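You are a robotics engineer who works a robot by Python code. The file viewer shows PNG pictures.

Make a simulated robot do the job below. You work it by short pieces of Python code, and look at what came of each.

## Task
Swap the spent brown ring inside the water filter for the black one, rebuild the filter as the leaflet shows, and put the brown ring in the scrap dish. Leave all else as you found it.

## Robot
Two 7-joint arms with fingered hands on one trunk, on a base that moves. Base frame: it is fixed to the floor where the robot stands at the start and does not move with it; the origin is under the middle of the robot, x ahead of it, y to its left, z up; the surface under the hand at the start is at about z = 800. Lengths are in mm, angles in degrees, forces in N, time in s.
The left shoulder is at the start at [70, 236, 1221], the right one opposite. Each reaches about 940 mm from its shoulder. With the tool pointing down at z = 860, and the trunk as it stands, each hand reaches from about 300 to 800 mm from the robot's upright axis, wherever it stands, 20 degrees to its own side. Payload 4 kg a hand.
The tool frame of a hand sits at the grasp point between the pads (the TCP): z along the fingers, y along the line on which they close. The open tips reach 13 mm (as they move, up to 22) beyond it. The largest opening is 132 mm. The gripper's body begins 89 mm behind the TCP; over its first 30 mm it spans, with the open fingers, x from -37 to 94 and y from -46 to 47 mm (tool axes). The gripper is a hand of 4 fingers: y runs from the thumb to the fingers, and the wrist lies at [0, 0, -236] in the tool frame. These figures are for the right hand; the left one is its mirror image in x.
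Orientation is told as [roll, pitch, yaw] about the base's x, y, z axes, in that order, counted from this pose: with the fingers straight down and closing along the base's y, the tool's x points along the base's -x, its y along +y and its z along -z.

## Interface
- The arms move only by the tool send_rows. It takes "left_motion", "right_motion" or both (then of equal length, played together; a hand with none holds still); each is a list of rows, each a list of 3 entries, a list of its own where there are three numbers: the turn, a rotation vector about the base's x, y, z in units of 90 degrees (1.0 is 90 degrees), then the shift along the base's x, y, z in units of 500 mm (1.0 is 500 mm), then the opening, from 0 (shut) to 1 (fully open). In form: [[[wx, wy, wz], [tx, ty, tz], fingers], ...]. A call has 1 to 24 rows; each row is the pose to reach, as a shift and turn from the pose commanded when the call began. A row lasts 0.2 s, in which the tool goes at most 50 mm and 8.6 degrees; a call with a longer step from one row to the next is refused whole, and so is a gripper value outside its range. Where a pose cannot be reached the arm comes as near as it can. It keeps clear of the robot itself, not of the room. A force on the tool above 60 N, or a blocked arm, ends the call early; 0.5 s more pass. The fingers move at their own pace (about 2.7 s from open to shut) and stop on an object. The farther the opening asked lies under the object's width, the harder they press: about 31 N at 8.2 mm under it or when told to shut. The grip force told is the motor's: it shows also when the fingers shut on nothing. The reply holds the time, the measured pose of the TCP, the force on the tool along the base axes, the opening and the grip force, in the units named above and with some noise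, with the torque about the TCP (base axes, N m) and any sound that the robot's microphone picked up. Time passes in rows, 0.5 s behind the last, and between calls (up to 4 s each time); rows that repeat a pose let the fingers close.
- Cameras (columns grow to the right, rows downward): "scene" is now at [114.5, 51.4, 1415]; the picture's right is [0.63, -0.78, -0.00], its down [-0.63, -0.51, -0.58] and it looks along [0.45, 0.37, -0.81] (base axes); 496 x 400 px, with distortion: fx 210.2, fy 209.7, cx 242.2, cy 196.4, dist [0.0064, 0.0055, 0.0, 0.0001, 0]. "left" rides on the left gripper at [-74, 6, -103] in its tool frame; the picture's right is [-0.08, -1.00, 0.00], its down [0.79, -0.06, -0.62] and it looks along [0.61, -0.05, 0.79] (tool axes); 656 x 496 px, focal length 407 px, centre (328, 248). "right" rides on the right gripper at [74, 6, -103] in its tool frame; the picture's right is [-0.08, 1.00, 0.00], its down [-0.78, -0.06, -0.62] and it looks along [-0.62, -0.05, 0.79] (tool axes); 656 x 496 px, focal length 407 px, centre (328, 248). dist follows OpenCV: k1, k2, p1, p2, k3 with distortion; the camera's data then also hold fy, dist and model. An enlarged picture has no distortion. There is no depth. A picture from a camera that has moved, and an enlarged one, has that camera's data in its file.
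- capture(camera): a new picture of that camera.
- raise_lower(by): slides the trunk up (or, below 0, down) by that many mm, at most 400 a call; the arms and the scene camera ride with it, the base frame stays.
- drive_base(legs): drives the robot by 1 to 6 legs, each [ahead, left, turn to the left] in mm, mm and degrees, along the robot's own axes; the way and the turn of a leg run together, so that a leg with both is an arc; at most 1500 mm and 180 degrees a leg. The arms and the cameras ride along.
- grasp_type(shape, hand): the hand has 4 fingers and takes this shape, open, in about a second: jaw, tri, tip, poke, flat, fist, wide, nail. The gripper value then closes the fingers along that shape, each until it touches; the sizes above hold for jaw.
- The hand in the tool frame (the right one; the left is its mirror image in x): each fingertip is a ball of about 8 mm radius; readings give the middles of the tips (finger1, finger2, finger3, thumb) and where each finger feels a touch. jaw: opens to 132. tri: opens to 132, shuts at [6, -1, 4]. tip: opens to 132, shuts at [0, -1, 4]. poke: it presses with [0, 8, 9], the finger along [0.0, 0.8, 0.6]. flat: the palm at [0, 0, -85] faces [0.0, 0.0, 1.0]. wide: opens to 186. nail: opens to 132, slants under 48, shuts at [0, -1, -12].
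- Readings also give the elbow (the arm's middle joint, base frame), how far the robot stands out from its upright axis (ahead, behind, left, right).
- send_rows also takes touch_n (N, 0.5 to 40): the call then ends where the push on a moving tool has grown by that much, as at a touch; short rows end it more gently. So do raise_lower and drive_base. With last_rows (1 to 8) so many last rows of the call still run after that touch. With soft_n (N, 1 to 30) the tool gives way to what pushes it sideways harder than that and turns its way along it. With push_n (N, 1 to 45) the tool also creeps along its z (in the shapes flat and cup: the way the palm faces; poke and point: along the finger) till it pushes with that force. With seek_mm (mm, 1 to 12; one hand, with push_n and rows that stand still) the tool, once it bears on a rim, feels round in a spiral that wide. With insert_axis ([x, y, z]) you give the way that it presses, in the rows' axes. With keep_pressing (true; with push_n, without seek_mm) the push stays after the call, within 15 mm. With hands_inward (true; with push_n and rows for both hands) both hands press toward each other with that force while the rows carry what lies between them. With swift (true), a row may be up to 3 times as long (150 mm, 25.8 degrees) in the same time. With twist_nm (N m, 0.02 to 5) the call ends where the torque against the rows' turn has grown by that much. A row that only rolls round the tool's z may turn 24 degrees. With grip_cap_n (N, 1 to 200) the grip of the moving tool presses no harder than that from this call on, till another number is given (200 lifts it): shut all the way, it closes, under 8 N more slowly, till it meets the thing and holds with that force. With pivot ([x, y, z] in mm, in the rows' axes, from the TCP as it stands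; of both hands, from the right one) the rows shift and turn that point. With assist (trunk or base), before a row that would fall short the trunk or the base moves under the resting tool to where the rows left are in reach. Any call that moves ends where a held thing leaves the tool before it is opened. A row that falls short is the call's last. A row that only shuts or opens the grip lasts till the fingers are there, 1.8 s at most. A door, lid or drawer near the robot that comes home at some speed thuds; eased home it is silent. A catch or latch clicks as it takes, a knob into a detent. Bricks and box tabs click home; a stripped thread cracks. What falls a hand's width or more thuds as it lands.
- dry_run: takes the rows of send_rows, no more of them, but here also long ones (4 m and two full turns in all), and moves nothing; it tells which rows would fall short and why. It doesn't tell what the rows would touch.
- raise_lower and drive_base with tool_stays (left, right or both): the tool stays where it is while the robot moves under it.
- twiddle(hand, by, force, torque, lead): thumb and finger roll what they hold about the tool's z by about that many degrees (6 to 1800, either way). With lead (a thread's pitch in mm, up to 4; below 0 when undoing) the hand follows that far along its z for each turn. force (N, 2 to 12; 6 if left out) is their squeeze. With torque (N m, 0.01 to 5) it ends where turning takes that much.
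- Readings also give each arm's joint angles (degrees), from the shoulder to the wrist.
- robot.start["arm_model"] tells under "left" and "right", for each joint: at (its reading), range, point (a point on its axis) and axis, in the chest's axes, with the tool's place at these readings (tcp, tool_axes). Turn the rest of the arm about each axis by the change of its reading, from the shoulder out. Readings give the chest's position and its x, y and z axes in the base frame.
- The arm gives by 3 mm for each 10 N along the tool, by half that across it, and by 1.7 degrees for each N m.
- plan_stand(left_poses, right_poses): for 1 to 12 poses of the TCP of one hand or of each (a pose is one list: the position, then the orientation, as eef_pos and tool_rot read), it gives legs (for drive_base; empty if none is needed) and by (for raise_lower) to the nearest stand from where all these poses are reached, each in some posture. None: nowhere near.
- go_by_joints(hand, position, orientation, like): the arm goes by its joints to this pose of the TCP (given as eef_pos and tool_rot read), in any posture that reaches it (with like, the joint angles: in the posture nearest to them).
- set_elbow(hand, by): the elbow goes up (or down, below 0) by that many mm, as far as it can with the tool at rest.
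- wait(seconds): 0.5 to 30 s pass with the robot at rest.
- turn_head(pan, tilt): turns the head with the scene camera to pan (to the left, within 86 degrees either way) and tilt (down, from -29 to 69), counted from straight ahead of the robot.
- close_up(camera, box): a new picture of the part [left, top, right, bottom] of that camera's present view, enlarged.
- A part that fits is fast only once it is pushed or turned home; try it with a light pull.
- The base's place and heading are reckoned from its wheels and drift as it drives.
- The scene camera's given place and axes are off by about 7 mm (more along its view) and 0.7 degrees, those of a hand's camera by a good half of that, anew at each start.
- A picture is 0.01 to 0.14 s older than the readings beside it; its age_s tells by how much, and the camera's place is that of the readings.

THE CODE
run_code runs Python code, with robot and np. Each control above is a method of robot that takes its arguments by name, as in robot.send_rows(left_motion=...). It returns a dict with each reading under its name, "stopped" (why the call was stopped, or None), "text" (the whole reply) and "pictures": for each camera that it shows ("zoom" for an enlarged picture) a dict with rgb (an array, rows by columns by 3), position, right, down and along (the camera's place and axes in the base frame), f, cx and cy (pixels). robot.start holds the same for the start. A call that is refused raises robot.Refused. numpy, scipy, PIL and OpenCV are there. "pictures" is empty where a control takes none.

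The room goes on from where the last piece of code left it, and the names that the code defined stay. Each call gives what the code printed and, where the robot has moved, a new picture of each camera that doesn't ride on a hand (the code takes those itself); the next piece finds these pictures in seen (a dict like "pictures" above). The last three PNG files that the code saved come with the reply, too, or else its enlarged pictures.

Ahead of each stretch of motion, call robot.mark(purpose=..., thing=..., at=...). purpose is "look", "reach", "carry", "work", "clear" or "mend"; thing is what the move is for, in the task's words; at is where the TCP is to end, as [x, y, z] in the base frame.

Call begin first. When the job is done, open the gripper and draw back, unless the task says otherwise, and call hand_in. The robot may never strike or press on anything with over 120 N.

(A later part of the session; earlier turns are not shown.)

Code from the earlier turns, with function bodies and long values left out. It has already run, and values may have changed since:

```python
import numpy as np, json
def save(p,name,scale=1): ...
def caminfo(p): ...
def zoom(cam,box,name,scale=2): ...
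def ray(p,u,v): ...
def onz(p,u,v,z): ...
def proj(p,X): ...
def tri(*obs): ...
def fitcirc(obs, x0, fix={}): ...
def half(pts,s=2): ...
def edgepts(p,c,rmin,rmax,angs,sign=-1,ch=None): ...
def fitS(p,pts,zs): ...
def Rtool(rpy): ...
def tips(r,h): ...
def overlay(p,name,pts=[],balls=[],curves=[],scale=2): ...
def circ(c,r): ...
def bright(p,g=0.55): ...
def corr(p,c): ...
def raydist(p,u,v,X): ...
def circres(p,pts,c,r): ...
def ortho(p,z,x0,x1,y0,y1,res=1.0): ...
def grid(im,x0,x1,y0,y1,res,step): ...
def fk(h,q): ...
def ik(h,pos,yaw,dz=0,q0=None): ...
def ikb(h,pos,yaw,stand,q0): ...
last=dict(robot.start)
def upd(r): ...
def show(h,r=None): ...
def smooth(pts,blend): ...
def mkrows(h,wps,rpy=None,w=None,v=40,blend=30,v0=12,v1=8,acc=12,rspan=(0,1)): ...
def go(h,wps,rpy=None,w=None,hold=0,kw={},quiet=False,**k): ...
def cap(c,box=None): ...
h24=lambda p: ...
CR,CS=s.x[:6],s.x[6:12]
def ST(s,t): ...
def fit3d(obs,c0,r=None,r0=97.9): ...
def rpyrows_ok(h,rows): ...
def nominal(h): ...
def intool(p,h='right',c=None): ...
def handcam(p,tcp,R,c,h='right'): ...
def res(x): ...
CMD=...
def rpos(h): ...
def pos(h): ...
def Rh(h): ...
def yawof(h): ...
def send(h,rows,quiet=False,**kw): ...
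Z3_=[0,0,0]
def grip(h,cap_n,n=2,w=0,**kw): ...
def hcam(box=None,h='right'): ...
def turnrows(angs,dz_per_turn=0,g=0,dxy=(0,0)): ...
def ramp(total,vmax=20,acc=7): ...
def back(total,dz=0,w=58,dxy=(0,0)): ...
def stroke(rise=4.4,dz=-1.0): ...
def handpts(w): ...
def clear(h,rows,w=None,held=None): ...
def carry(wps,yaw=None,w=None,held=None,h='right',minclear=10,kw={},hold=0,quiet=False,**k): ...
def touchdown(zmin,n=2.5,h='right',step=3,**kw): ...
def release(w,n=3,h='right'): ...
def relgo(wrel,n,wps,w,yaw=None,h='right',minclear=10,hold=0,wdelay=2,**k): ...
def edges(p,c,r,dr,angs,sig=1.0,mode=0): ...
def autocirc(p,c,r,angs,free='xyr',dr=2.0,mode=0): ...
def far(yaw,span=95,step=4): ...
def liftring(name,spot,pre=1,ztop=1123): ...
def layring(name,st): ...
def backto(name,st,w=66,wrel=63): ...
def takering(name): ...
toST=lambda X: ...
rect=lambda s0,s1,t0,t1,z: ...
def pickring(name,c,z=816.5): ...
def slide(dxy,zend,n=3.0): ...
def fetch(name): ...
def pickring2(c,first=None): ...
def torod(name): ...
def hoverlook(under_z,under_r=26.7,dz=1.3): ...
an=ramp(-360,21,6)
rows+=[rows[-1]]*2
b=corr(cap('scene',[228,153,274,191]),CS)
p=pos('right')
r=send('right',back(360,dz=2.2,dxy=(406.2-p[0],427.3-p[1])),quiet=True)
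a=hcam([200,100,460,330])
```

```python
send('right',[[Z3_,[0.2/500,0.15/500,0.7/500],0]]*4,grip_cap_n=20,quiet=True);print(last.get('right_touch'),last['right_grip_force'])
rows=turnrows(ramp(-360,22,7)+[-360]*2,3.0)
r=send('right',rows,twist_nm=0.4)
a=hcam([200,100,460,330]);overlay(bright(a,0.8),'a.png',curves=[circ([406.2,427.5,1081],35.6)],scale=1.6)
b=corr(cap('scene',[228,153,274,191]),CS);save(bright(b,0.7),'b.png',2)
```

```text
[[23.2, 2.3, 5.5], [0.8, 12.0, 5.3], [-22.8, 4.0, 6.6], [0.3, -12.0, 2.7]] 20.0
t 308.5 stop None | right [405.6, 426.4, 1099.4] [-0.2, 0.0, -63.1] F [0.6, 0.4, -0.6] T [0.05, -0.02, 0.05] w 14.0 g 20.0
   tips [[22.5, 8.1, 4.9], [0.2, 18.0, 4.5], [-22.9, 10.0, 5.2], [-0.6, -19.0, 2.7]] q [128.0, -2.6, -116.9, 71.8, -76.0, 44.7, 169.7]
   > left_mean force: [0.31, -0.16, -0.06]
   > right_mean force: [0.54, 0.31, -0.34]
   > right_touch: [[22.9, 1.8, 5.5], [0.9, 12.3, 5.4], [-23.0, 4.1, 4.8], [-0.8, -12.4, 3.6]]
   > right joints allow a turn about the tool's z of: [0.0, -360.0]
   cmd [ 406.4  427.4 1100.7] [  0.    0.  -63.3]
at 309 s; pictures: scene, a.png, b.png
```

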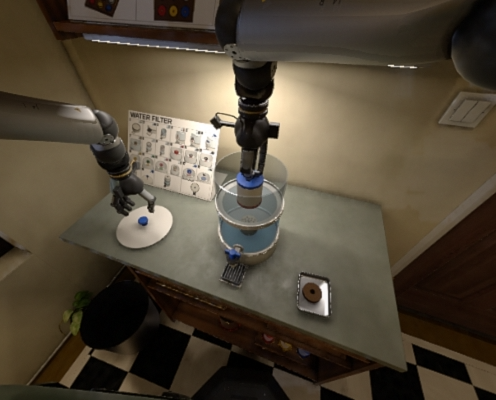

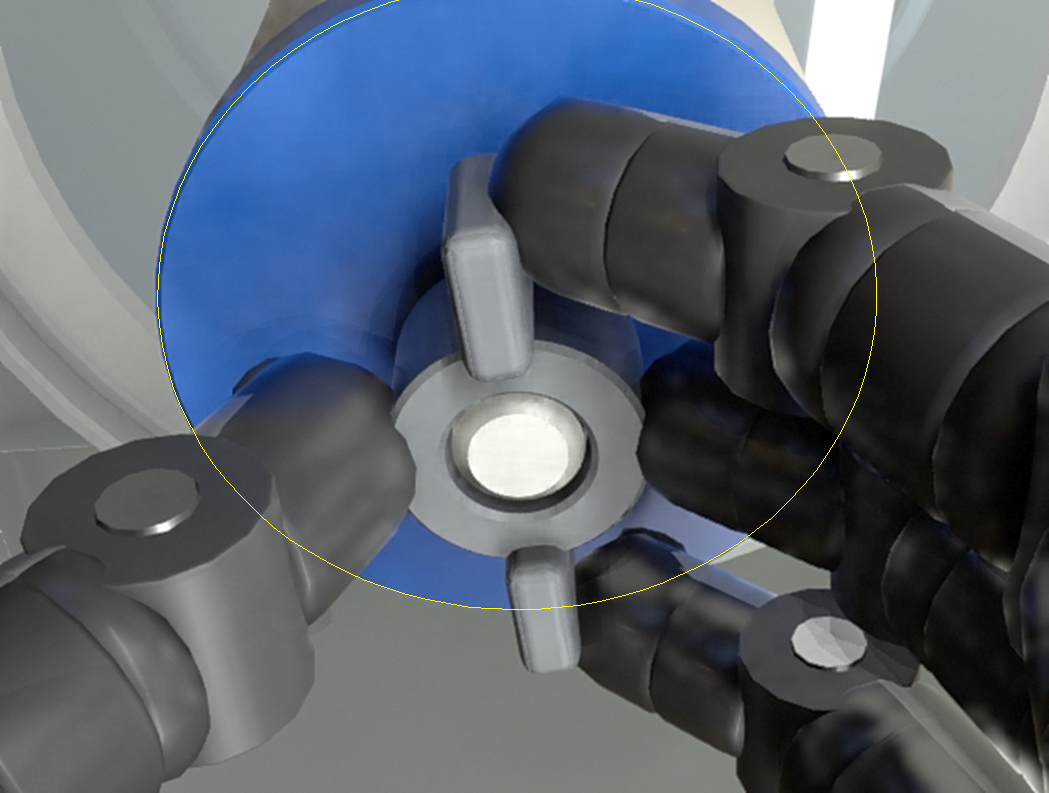

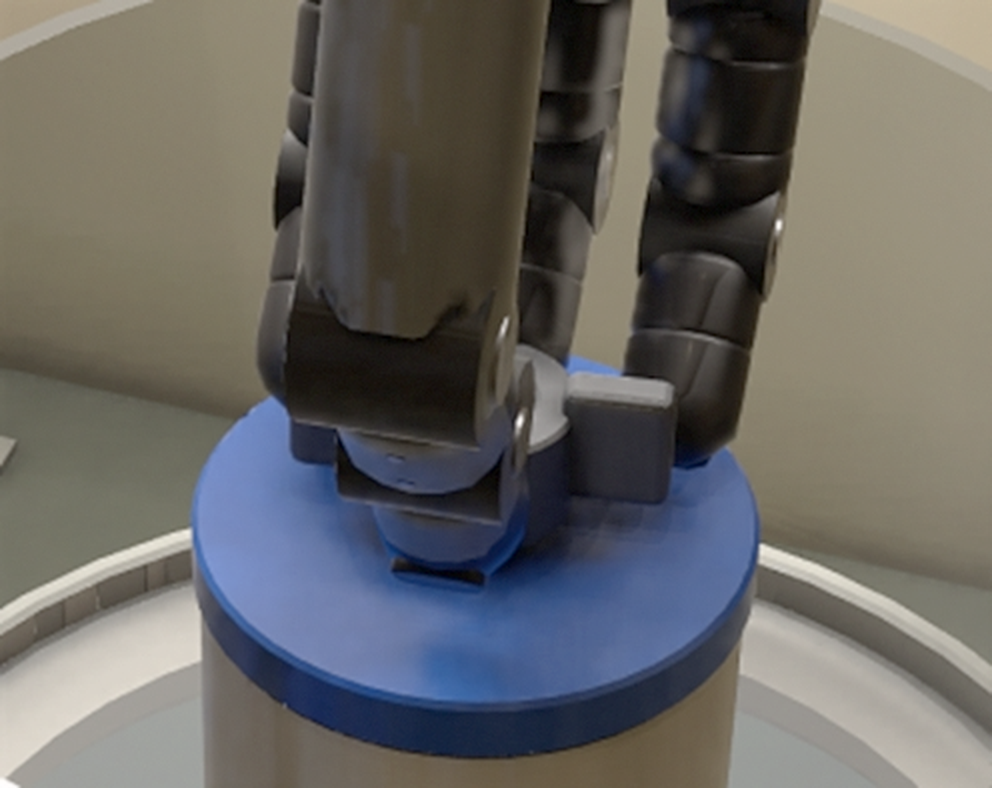

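```python
robot.mark(purpose='work',thing='wing nut',at=[406,427,1097])
r=send('right',back(360,dz=0.0),quiet=True);assert not r['stopped']
send('right',[[Z3_,Z3_,0]]*3,grip_cap_n=25,quiet=True);print(last.get('right_touch'),last['right_grip_force'])
an=[-7,-20,-40,-62,-84,-106,-128,-150,-172,-194,-216,-238,-258,-275,-288,-298,-306,-314,-322,-330,-338,-346,-353,-360]
r=send('right',turnrows(an,3.0),twist_nm=0.3)
a=hcam([200,100,460,330]);overlay(bright(a,0.8),'a.png',curves=[circ([406.2,427.5,1081],35.6)],scale=1.6)
b=corr(cap('scene',[228,158,274,196]),CS);save(bright(b,0.7),'b.png',2.4)
```

```text
[[22.8, 2.1, 5.9], [0.7, 13.3, 5.3], [-23.0, 5.1, 5.1], [-2.0, -11.0, 3.2]] 25.0
t 322.4 stop None | right [404.7, 427.4, 1096.5] [-0.1, 0.1, -63.4] F [0.9, 0.3, 0.9] T [0.04, -0.06, 0.02] w 13.5 g 24.5
   tips [[22.5, 7.0, 5.1], [-0.4, 18.1, 5.3], [-23.4, 12.0, 5.1], [-0.2, -16.9, 3.5]] q [127.6, -2.3, -116.5, 72.2, -75.9, 43.8, 170.5]
   > right_touch: [[21.8, 1.6, 4.9], [-0.7, 12.4, 5.0], [-23.6, 5.7, 4.8], [-2.6, -10.6, 3.1]]
   > right joints allow a turn about the tool's z of: [0.0, -360.0]
   cmd [ 406.4  427.4 1097.7] [  0.    0.  -63.3]
at 322 s; pictures: scene, a.png, b.png
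```

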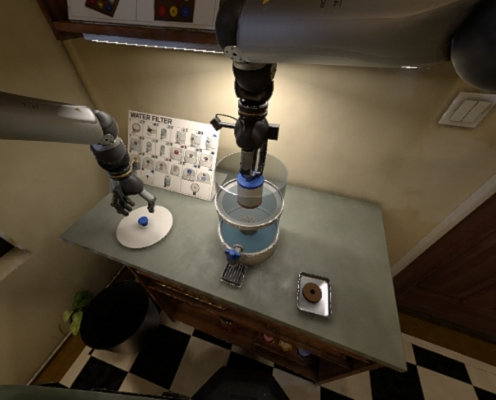

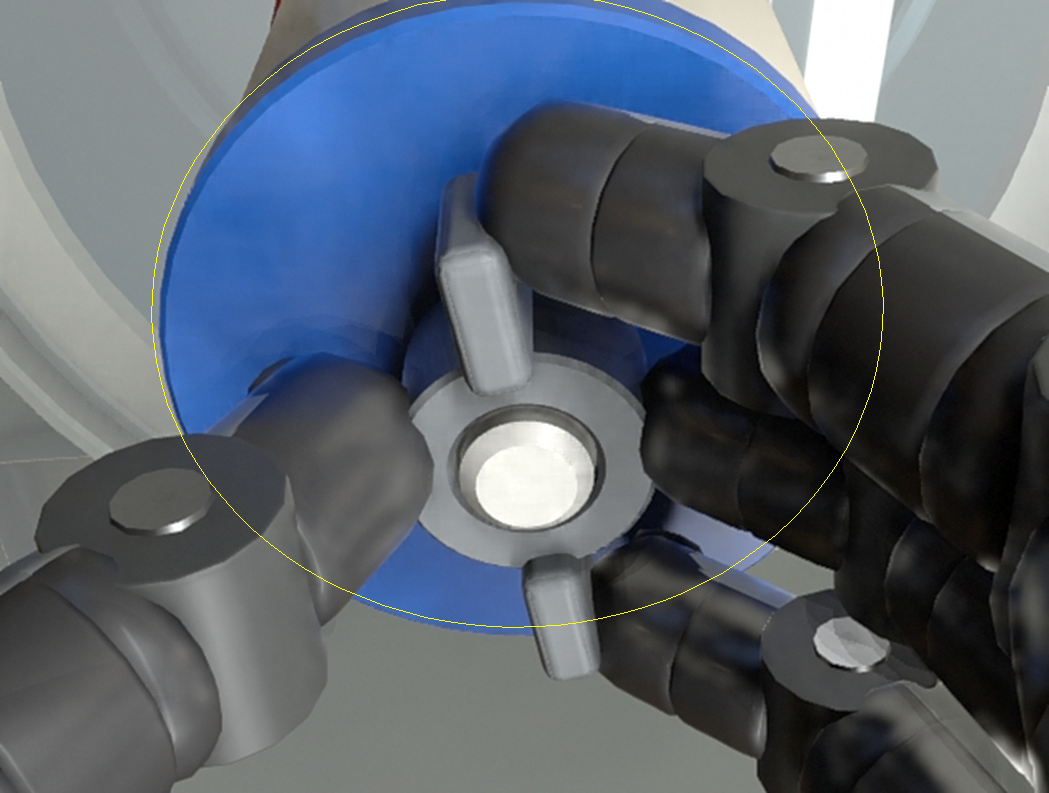

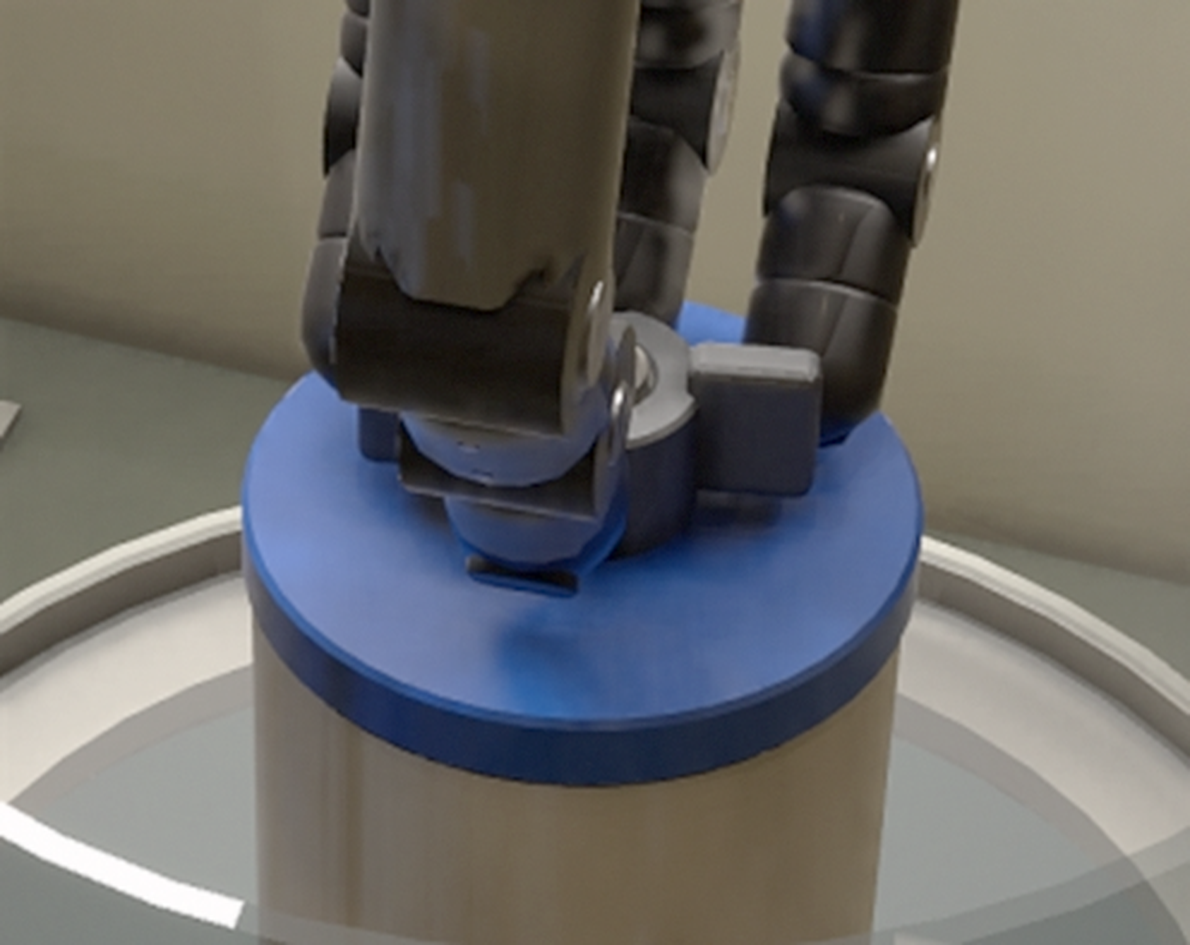

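```python
r=send('right',back(186,dz=0.3,dxy=(0.4,-0.2)));assert not r['stopped']
a=hcam([200,100,460,330]);p=pos('right')
fh=autocirc(a,[*p[:2],1096.4],7.2,np.arange(0,360,6),free='xyr',dr=1.8);print(fh[:2],p)
fd=autocirc(a,[*p[:2],1081],35.6,np.r_[far(302.7,80,3),far(122.7,60,3)],free='xyz',dr=2);print(fd[:2])
overlay(bright(a,0.8),'a.png',curves=[circ(fd[0][:3],35.6),circ(fh[0][:3],fh[0][3]),circ([*p[:2],1096.2],11.8)],scale=2)
zt0=cap('scene',[210,185,292,240]);save(bright(zt0,0.8),'b.png',2.4)
```

```text
t 327.0 stop None | right [405.8, 426.8, 1097.3] [-0.5, 0.2, 122.9] F [0.3, 0.3, -0.2] T [0.01, 0.01, -0.04] w 57.8 g 0.1
   tips [[22.5, 37.2, 5.9], [-0.5, 37.6, 5.4], [-22.9, 37.2, 5.6], [0.3, -39.3, 3.6]] q [138.8, -6.3, -134.2, 80.2, -47.3, 55.0, 1.5]
   > right joints allow a turn about the tool's z of: [190.0, -190.0]
   cmd [ 406.8  427.2 1098. ] [  0.    0.  122.7]
(array([ 407.80150289,  428.45462367, 1096.4       ,    6.16448053]), 0.00991542878294327) [ 406.8   427.25 1098.  ]
(array([ 407.69810665,  428.05164025, 1080.18380004,   35.6       ]), 0.08934889466637941)
at 327 s; pictures: scene, a.png, b.png
```

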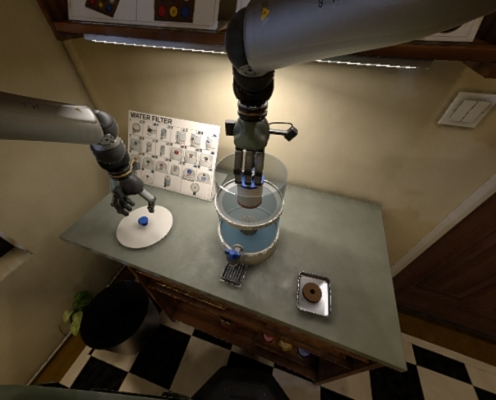

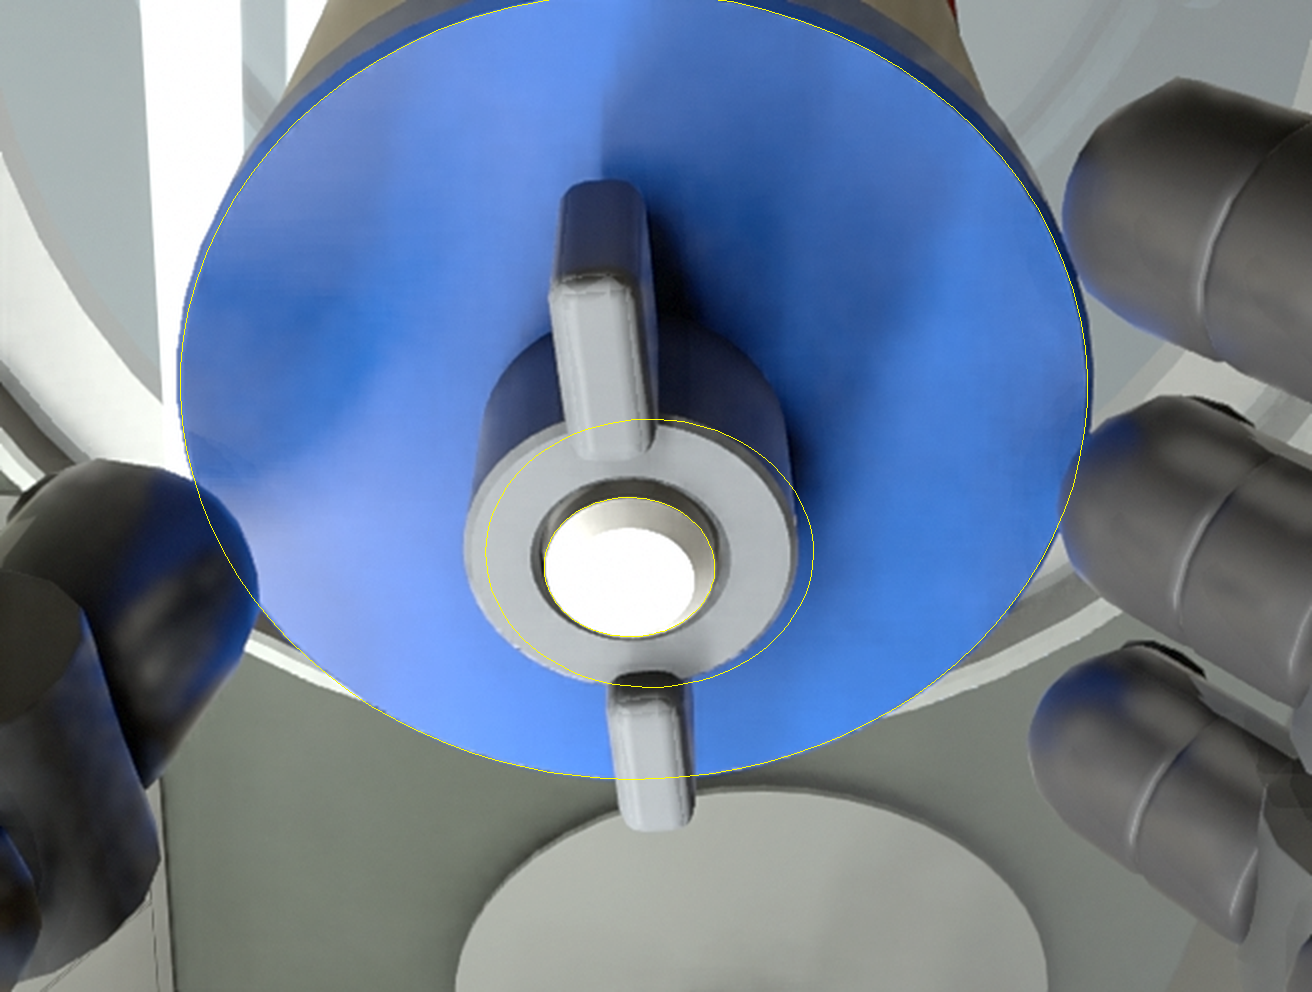

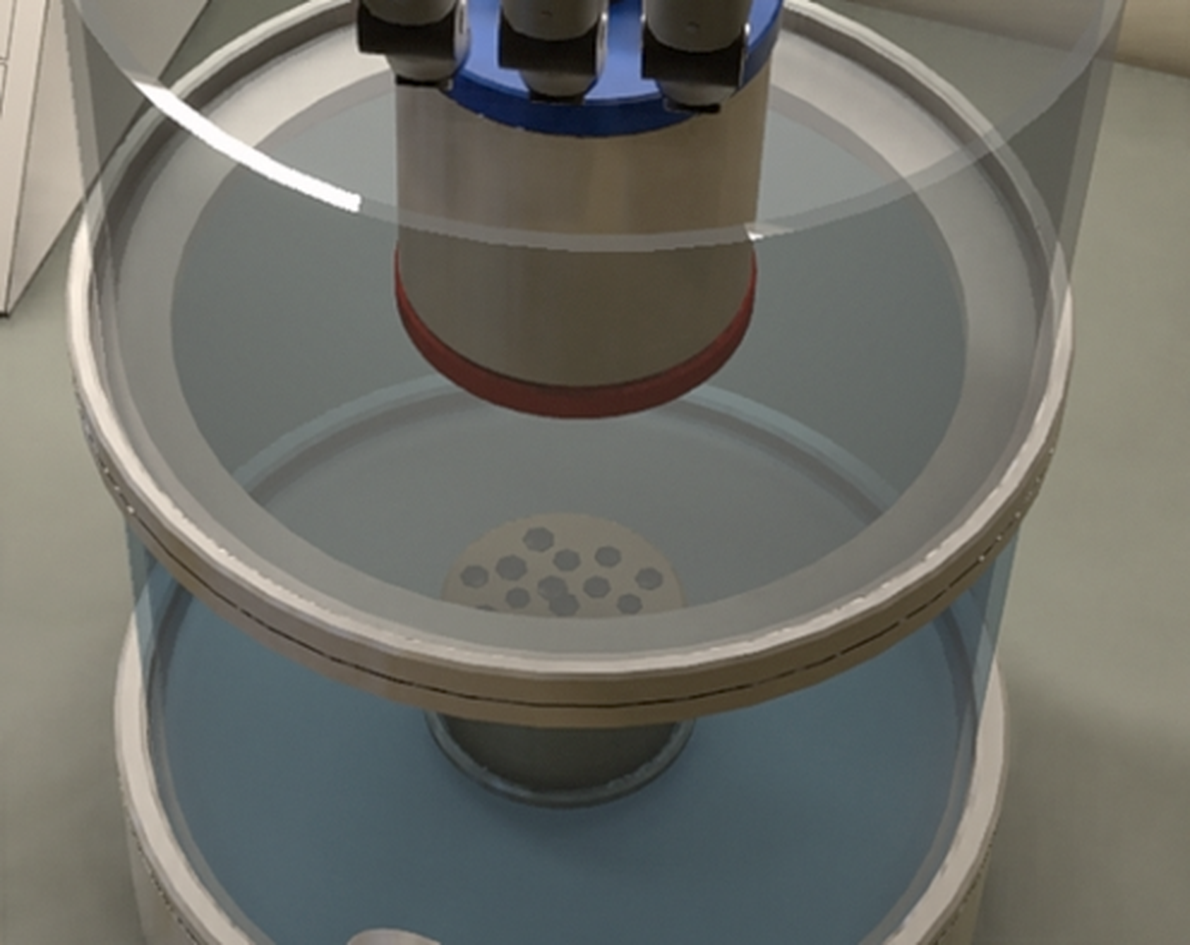

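```python
pa=hcam(None,'right'); pb=hcam(None,'left'); pc=cap('scene')
from PIL import Image
Image.fromarray(pa['rgb']).save('a.png');Image.fromarray(pb['rgb']).save('b.png');Image.fromarray(pc['rgb']).resize((992,800)).save('c.png')
```

```text
at 327 s; pictures: a.png, b.png, c.png
```

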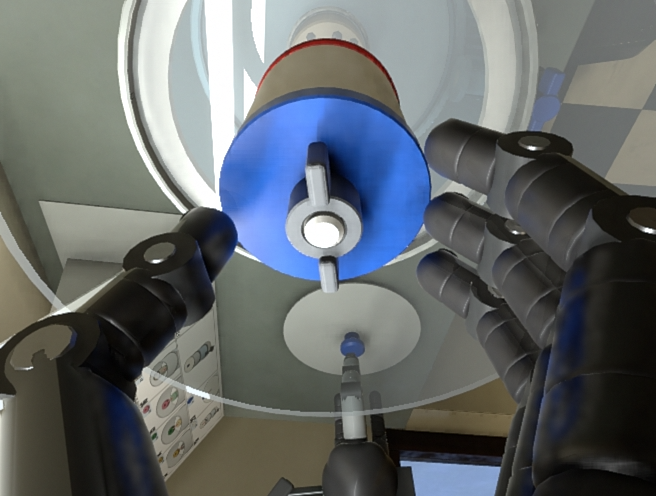

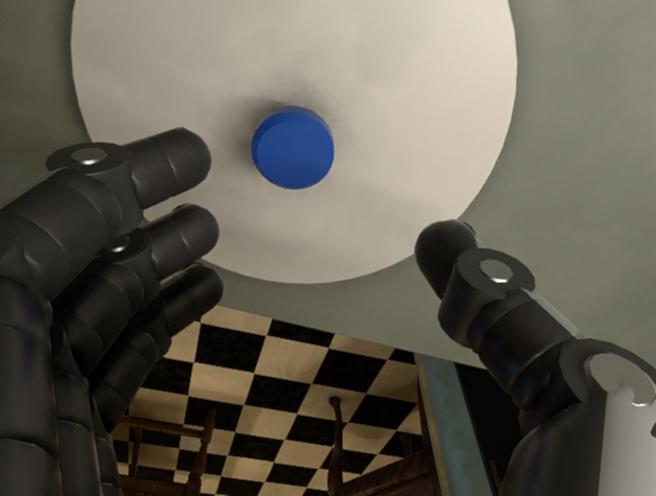

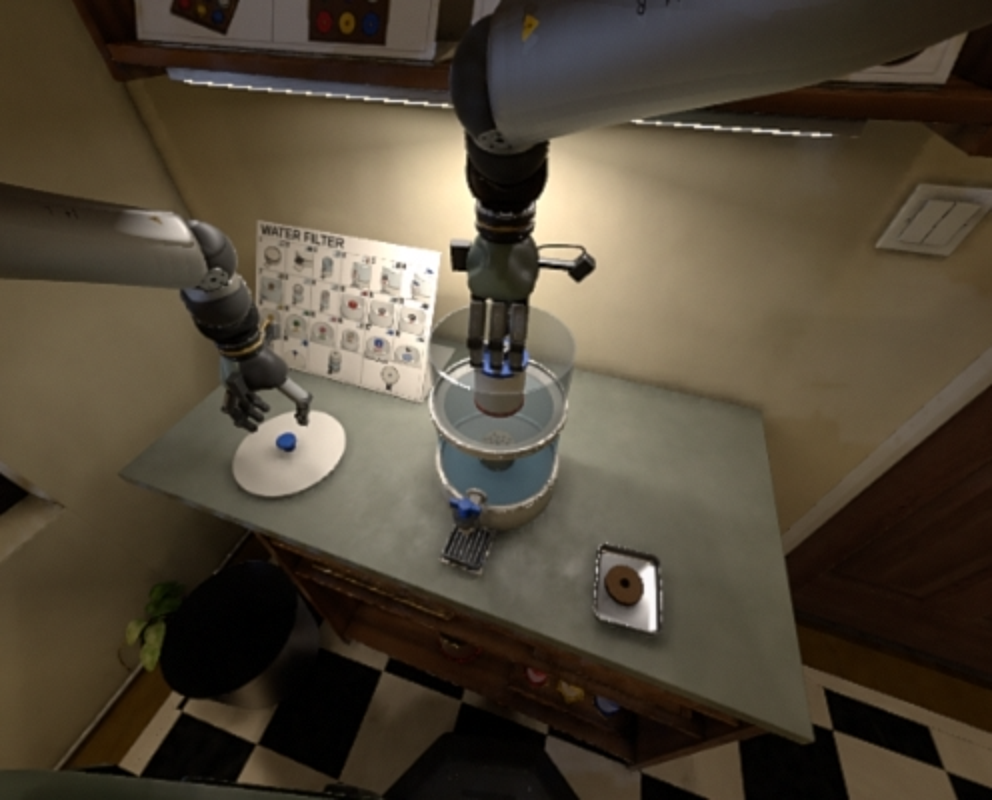

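```python
z=cap('scene',[120,105,230,205]); save(z,'a.png',1.6)
z=cap('scene',[128,155,178,195]); save(z,'b.png',1.5)
z=cap('scene',[168,160,218,203]); save(z,'c.png',1.5)
```

```text
at 327 s; pictures: a.png, b.png, c.png
```

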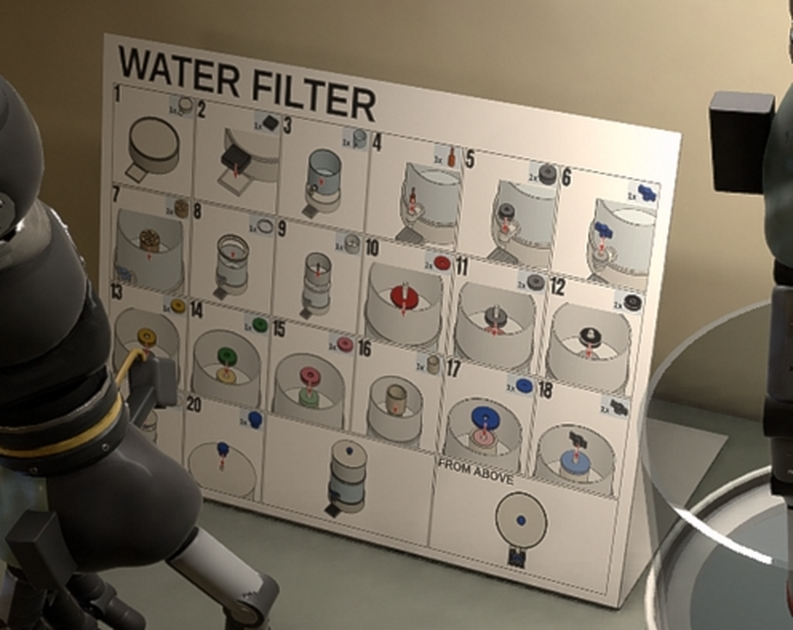

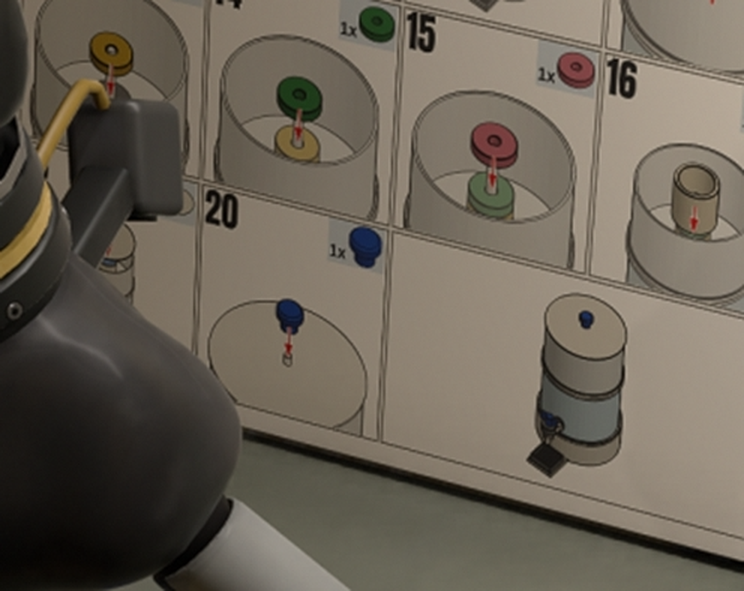

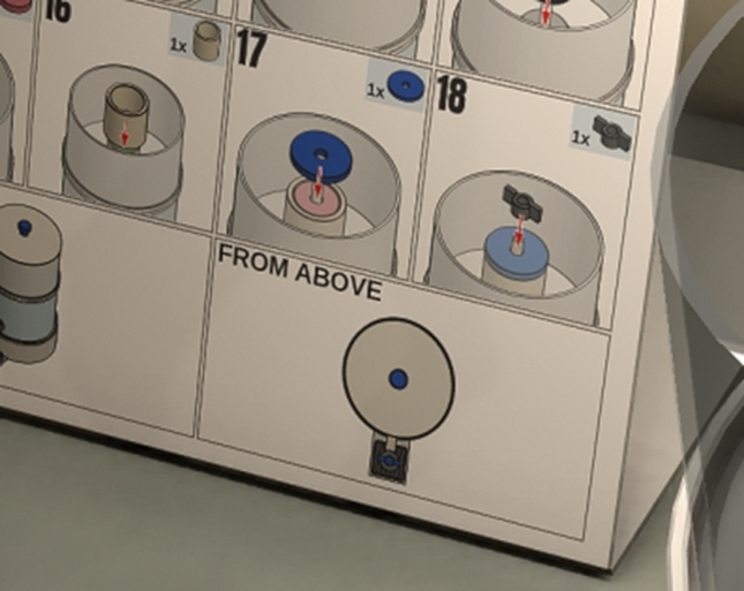

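```python
pre_r=hcam(None,'right'); pre_s=cap('scene',[205,140,300,295])
robot.mark(purpose='work',thing='wing nut (tighten)',at=[407.7,428.0,1097.5])
r=send('right',[[Z3_,[0.9/500,0.8/500,0],0]]*4,grip_cap_n=25)
print(last['right_touch'])
r=send('right',turnrows([-4*(i+1) for i in range(24)],3.0),twist_nm=0.3)
post_r=hcam(None,'right'); post_s=cap('scene',[205,140,300,295])
save(post_r,'a.png');save(pre_s,'b.png');save(post_s,'c.png')
```

```text
t 328.3 stop None | right [405.7, 427.8, 1097.9] [-0.4, 0.2, 122.8] F [0.4, 0.5, -0.4] T [-0.01, -0.03, -0.01] w 28.4 g 0.1
   tips [[22.8, 21.9, 4.6], [-0.1, 23.1, 4.9], [-23.0, 19.5, 6.0], [0.6, -25.4, 4.1]] q [138.7, -6.5, -134.3, 79.9, -47.4, 55.2, 1.5]
   > left_mean force: [-0.01, 0.26, 0.24]
   > right_mean force: [0.12, 0.07, 0.05]
   > right joints allow a turn about the tool's z of: [190.0, -180.0]
   cmd [ 407.7  428.  1098. ] [  0.    0.  122.7]
[[21.8, 1.6, 4.9], [-0.7, 12.4, 5.0], [-23.6, 5.7, 4.8], [-2.6, -10.6, 3.1]]
t 335.1 stop None | right [406.3, 429.3, 1098.4] [-0.3, 0.4, 27.1] F [1.0, 0.2, -0.6] T [-0.01, 0.03, 0.18] w 14.3 g 24.7
   tips [[23.5, 4.0, 3.9], [0.1, 16.4, 3.5], [-22.8, 13.4, 5.6], [0.1, -18.5, 2.2]] q [129.1, -3.3, -119.3, 72.1, -73.4, 46.6, 80.6]
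   > right_touch: [[20.8, -3.7, 3.8], [1.7, 11.4, 4.2], [-22.1, 8.4, 6.4], [-0.2, -11.8, 2.8]]
   > right joints allow a turn about the tool's z of: [90.0, -280.0]
   cmd [ 407.7  428.  1097.2] [ 0.   0.  26.7]
at 335 s; pictures: scene, a.png, b.png, c.png
```

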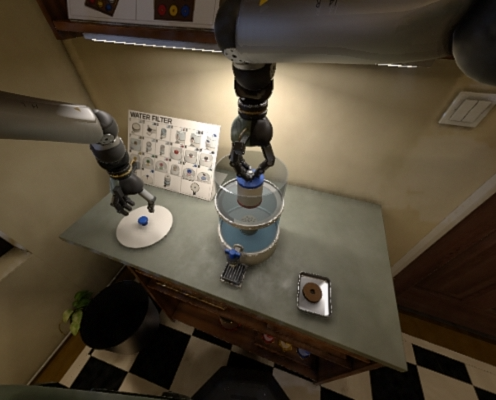

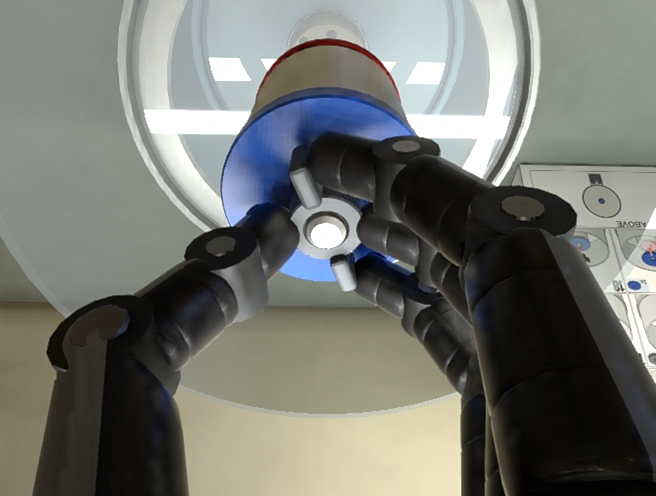

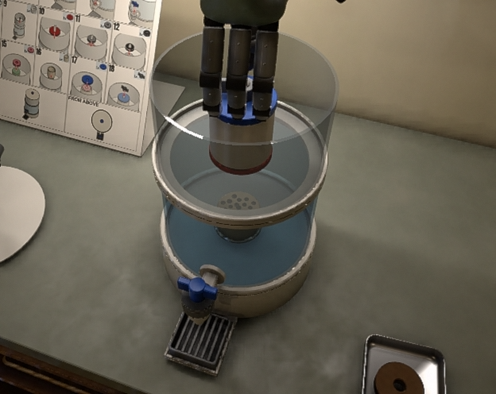

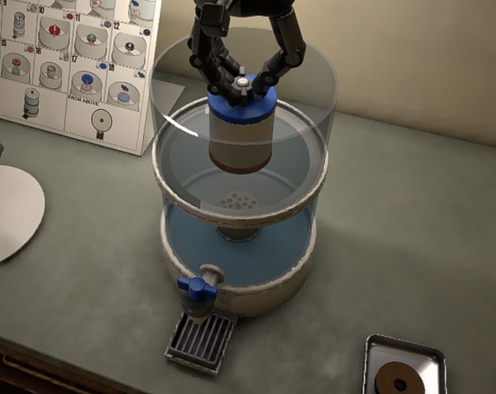

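```python
def crop(p,box,sc,name,g=1.0):
    a=p['rgb'][box[1]:box[3],box[0]:box[2]].astype(float)
    a=(255*(a/255)**g).clip(0,255).astype(np.uint8)
    im=Image.fromarray(a).resize((int(a.shape[1]*sc),int(a.shape[0]*sc)),Image.LANCZOS)
    if name: im.save(name)
    return im
a=crop(pre_s,(140,20,350,260),3,None,0.7);b=crop(post_s,(140,20,350,260),3,None,0.7)
W=Image.new('RGB',(a.width*2,a.height));W.paste(a,(0,0));W.paste(b,(a.width,0));W.save('a.png')
z=hcam([250,130,410,300],'right');save(z,'b.png',1.3)
z2=cap('scene',[222,165,282,225]);save(z2,'c.png',1.8)
w=robot.wait(seconds=0.5) if False else None
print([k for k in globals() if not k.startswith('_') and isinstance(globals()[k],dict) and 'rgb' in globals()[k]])
```

```text
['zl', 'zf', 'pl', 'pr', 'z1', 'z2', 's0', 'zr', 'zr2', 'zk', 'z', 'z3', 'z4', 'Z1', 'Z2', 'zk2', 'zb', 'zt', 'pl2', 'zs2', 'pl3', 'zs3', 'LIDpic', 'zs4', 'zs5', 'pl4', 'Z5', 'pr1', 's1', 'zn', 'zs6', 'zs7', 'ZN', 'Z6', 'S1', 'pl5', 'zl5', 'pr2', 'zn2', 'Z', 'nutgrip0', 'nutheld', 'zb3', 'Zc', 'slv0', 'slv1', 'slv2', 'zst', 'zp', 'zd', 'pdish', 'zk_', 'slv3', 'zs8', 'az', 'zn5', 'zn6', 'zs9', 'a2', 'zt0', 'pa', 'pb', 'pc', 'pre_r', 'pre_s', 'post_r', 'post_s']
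at 335 s; pictures: a.png, b.png, c.png
```

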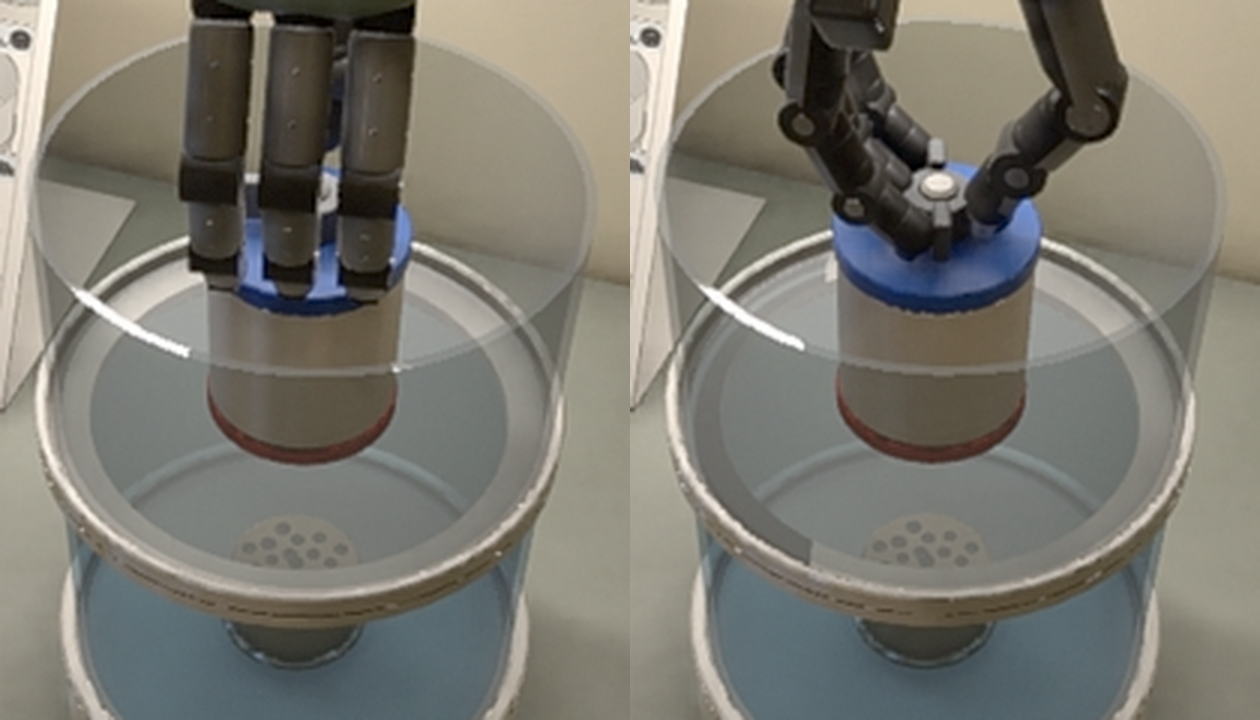

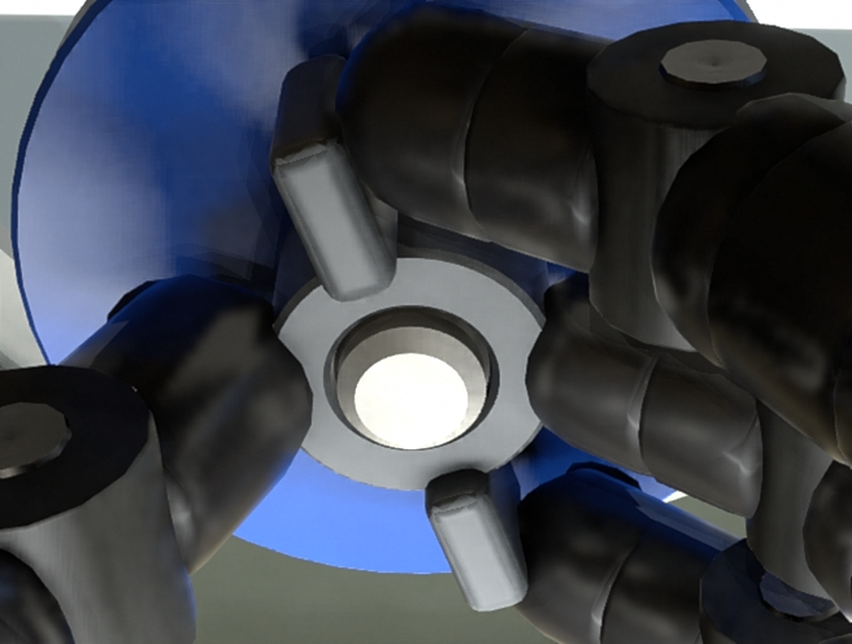

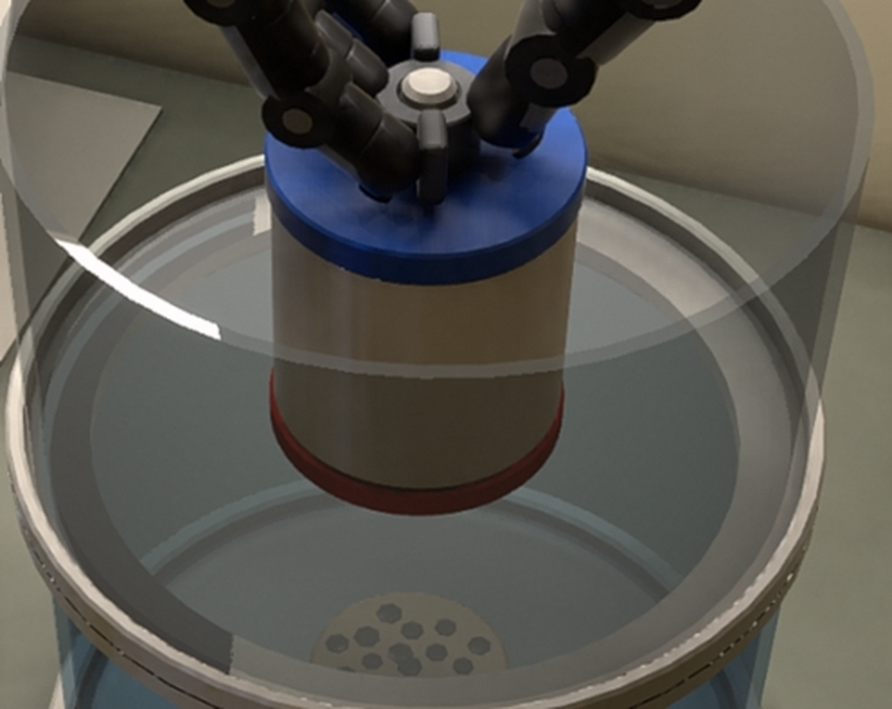

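```python
zs_now=cap('scene',[205,140,300,215]);save(zs_now,'a.png',2.2)
pr_now=hcam(None,'right')
a=crop(pre_r,(0,0,656,496),1.5,'b.png',0.7);b=crop(pr_now,(0,0,656,496),1.5,'c.png',0.7)
print(pre_s['position'],post_s['position'],pre_s['along'],post_s['along'])
```

```text
[  73.1  167.8 1426.3] [  73.3  168.4 1424.8] [ 0.5324  0.4593 -0.711 ] [ 0.5323  0.459  -0.7113]
at 335 s; pictures: a.png, b.png, c.png
```

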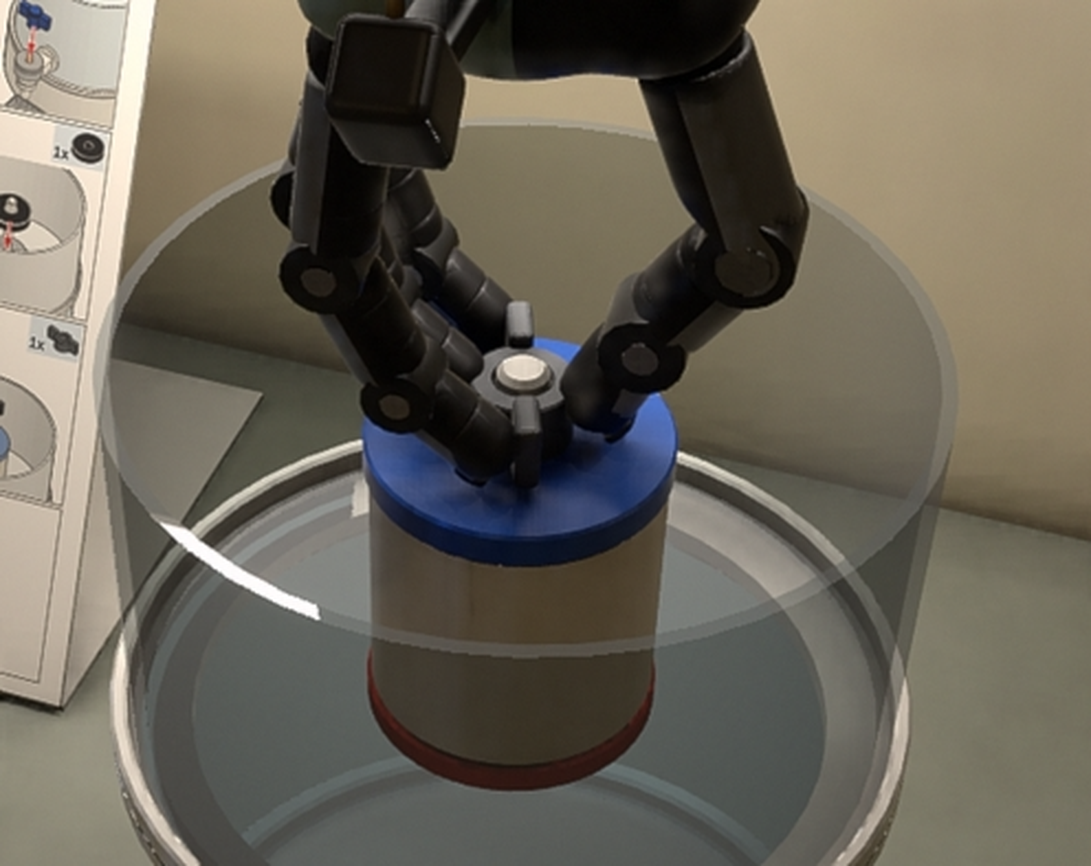

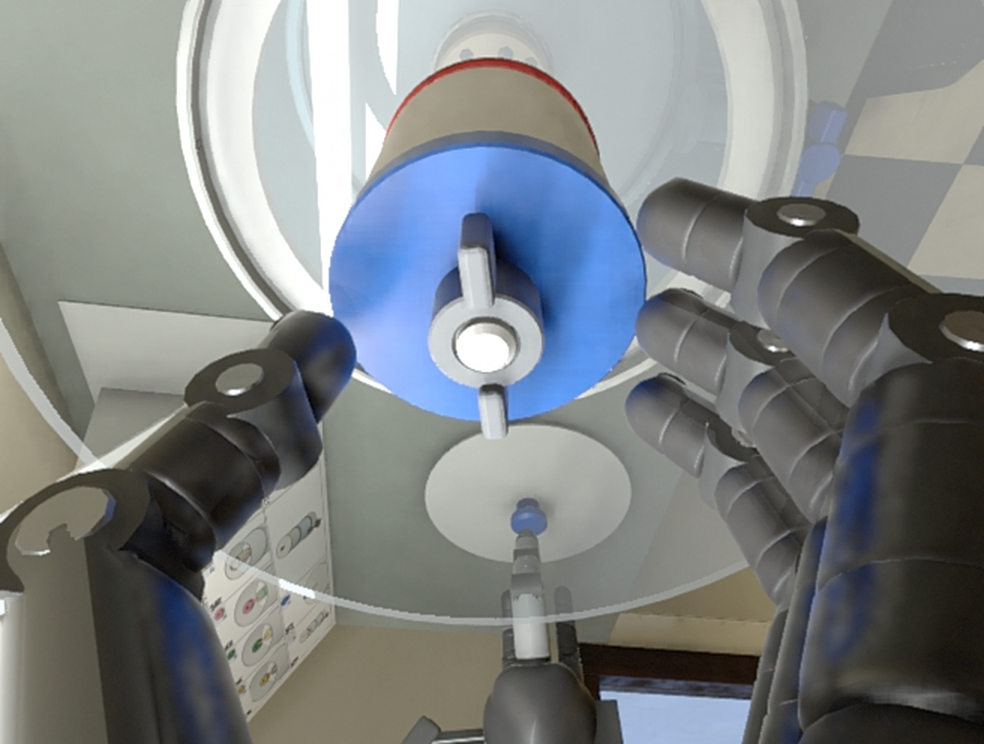

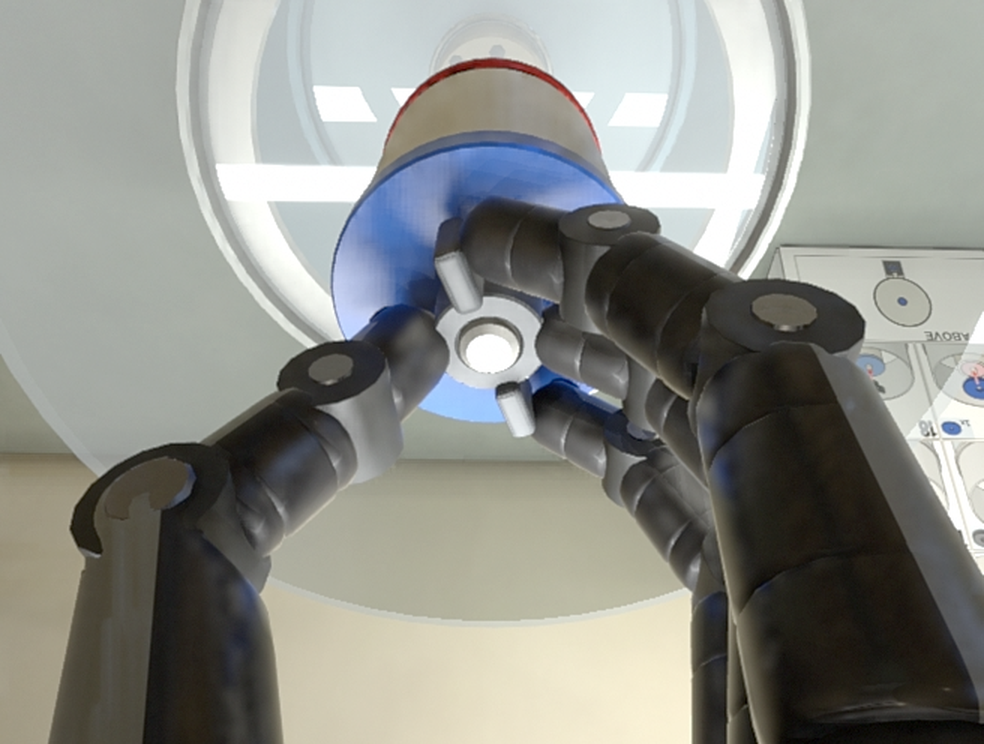

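```python
res=[]
for nm,p in (('pre',pre_s),('post',post_s),('now',zs_now)):
    q=corr(p,CS)
    try:
        a,m,E=autocirc(q,[406.5,427.4,1103.6],94.5,np.radians(np.arange(0,360,6)) if False else np.arange(0,360,6),free='xyz',dr=2.5)
        print(nm,a.round(2),round(m,3))
    except Exception as e: print(nm,e)
    res.append((q,a))
ims=[]
for i,(q,a) in enumerate(res[:2]):
    overlay(q,'t.png',curves=[circ([406.5,427.4,1103.6],94.5),circ([406.5,427.4,1081.5],36)],scale=3)
    ims.append(Image.open('t.png').crop((420,60,1050,780)).copy())
W=Image.new('RGB',(1260,720));W.paste(ims[0],(0,0));W.paste(ims[1],(630,0));W.save('a.png')
import os;os.remove('t.png')
```

```text
pre [ 404.72  426.76 1104.51   94.5 ] 0.086
post [ 404.69  427.35 1103.76   94.5 ] 0.1
now [ 404.16  426.78 1104.34   94.5 ] 0.101
at 335 s; pictures: a.png
```

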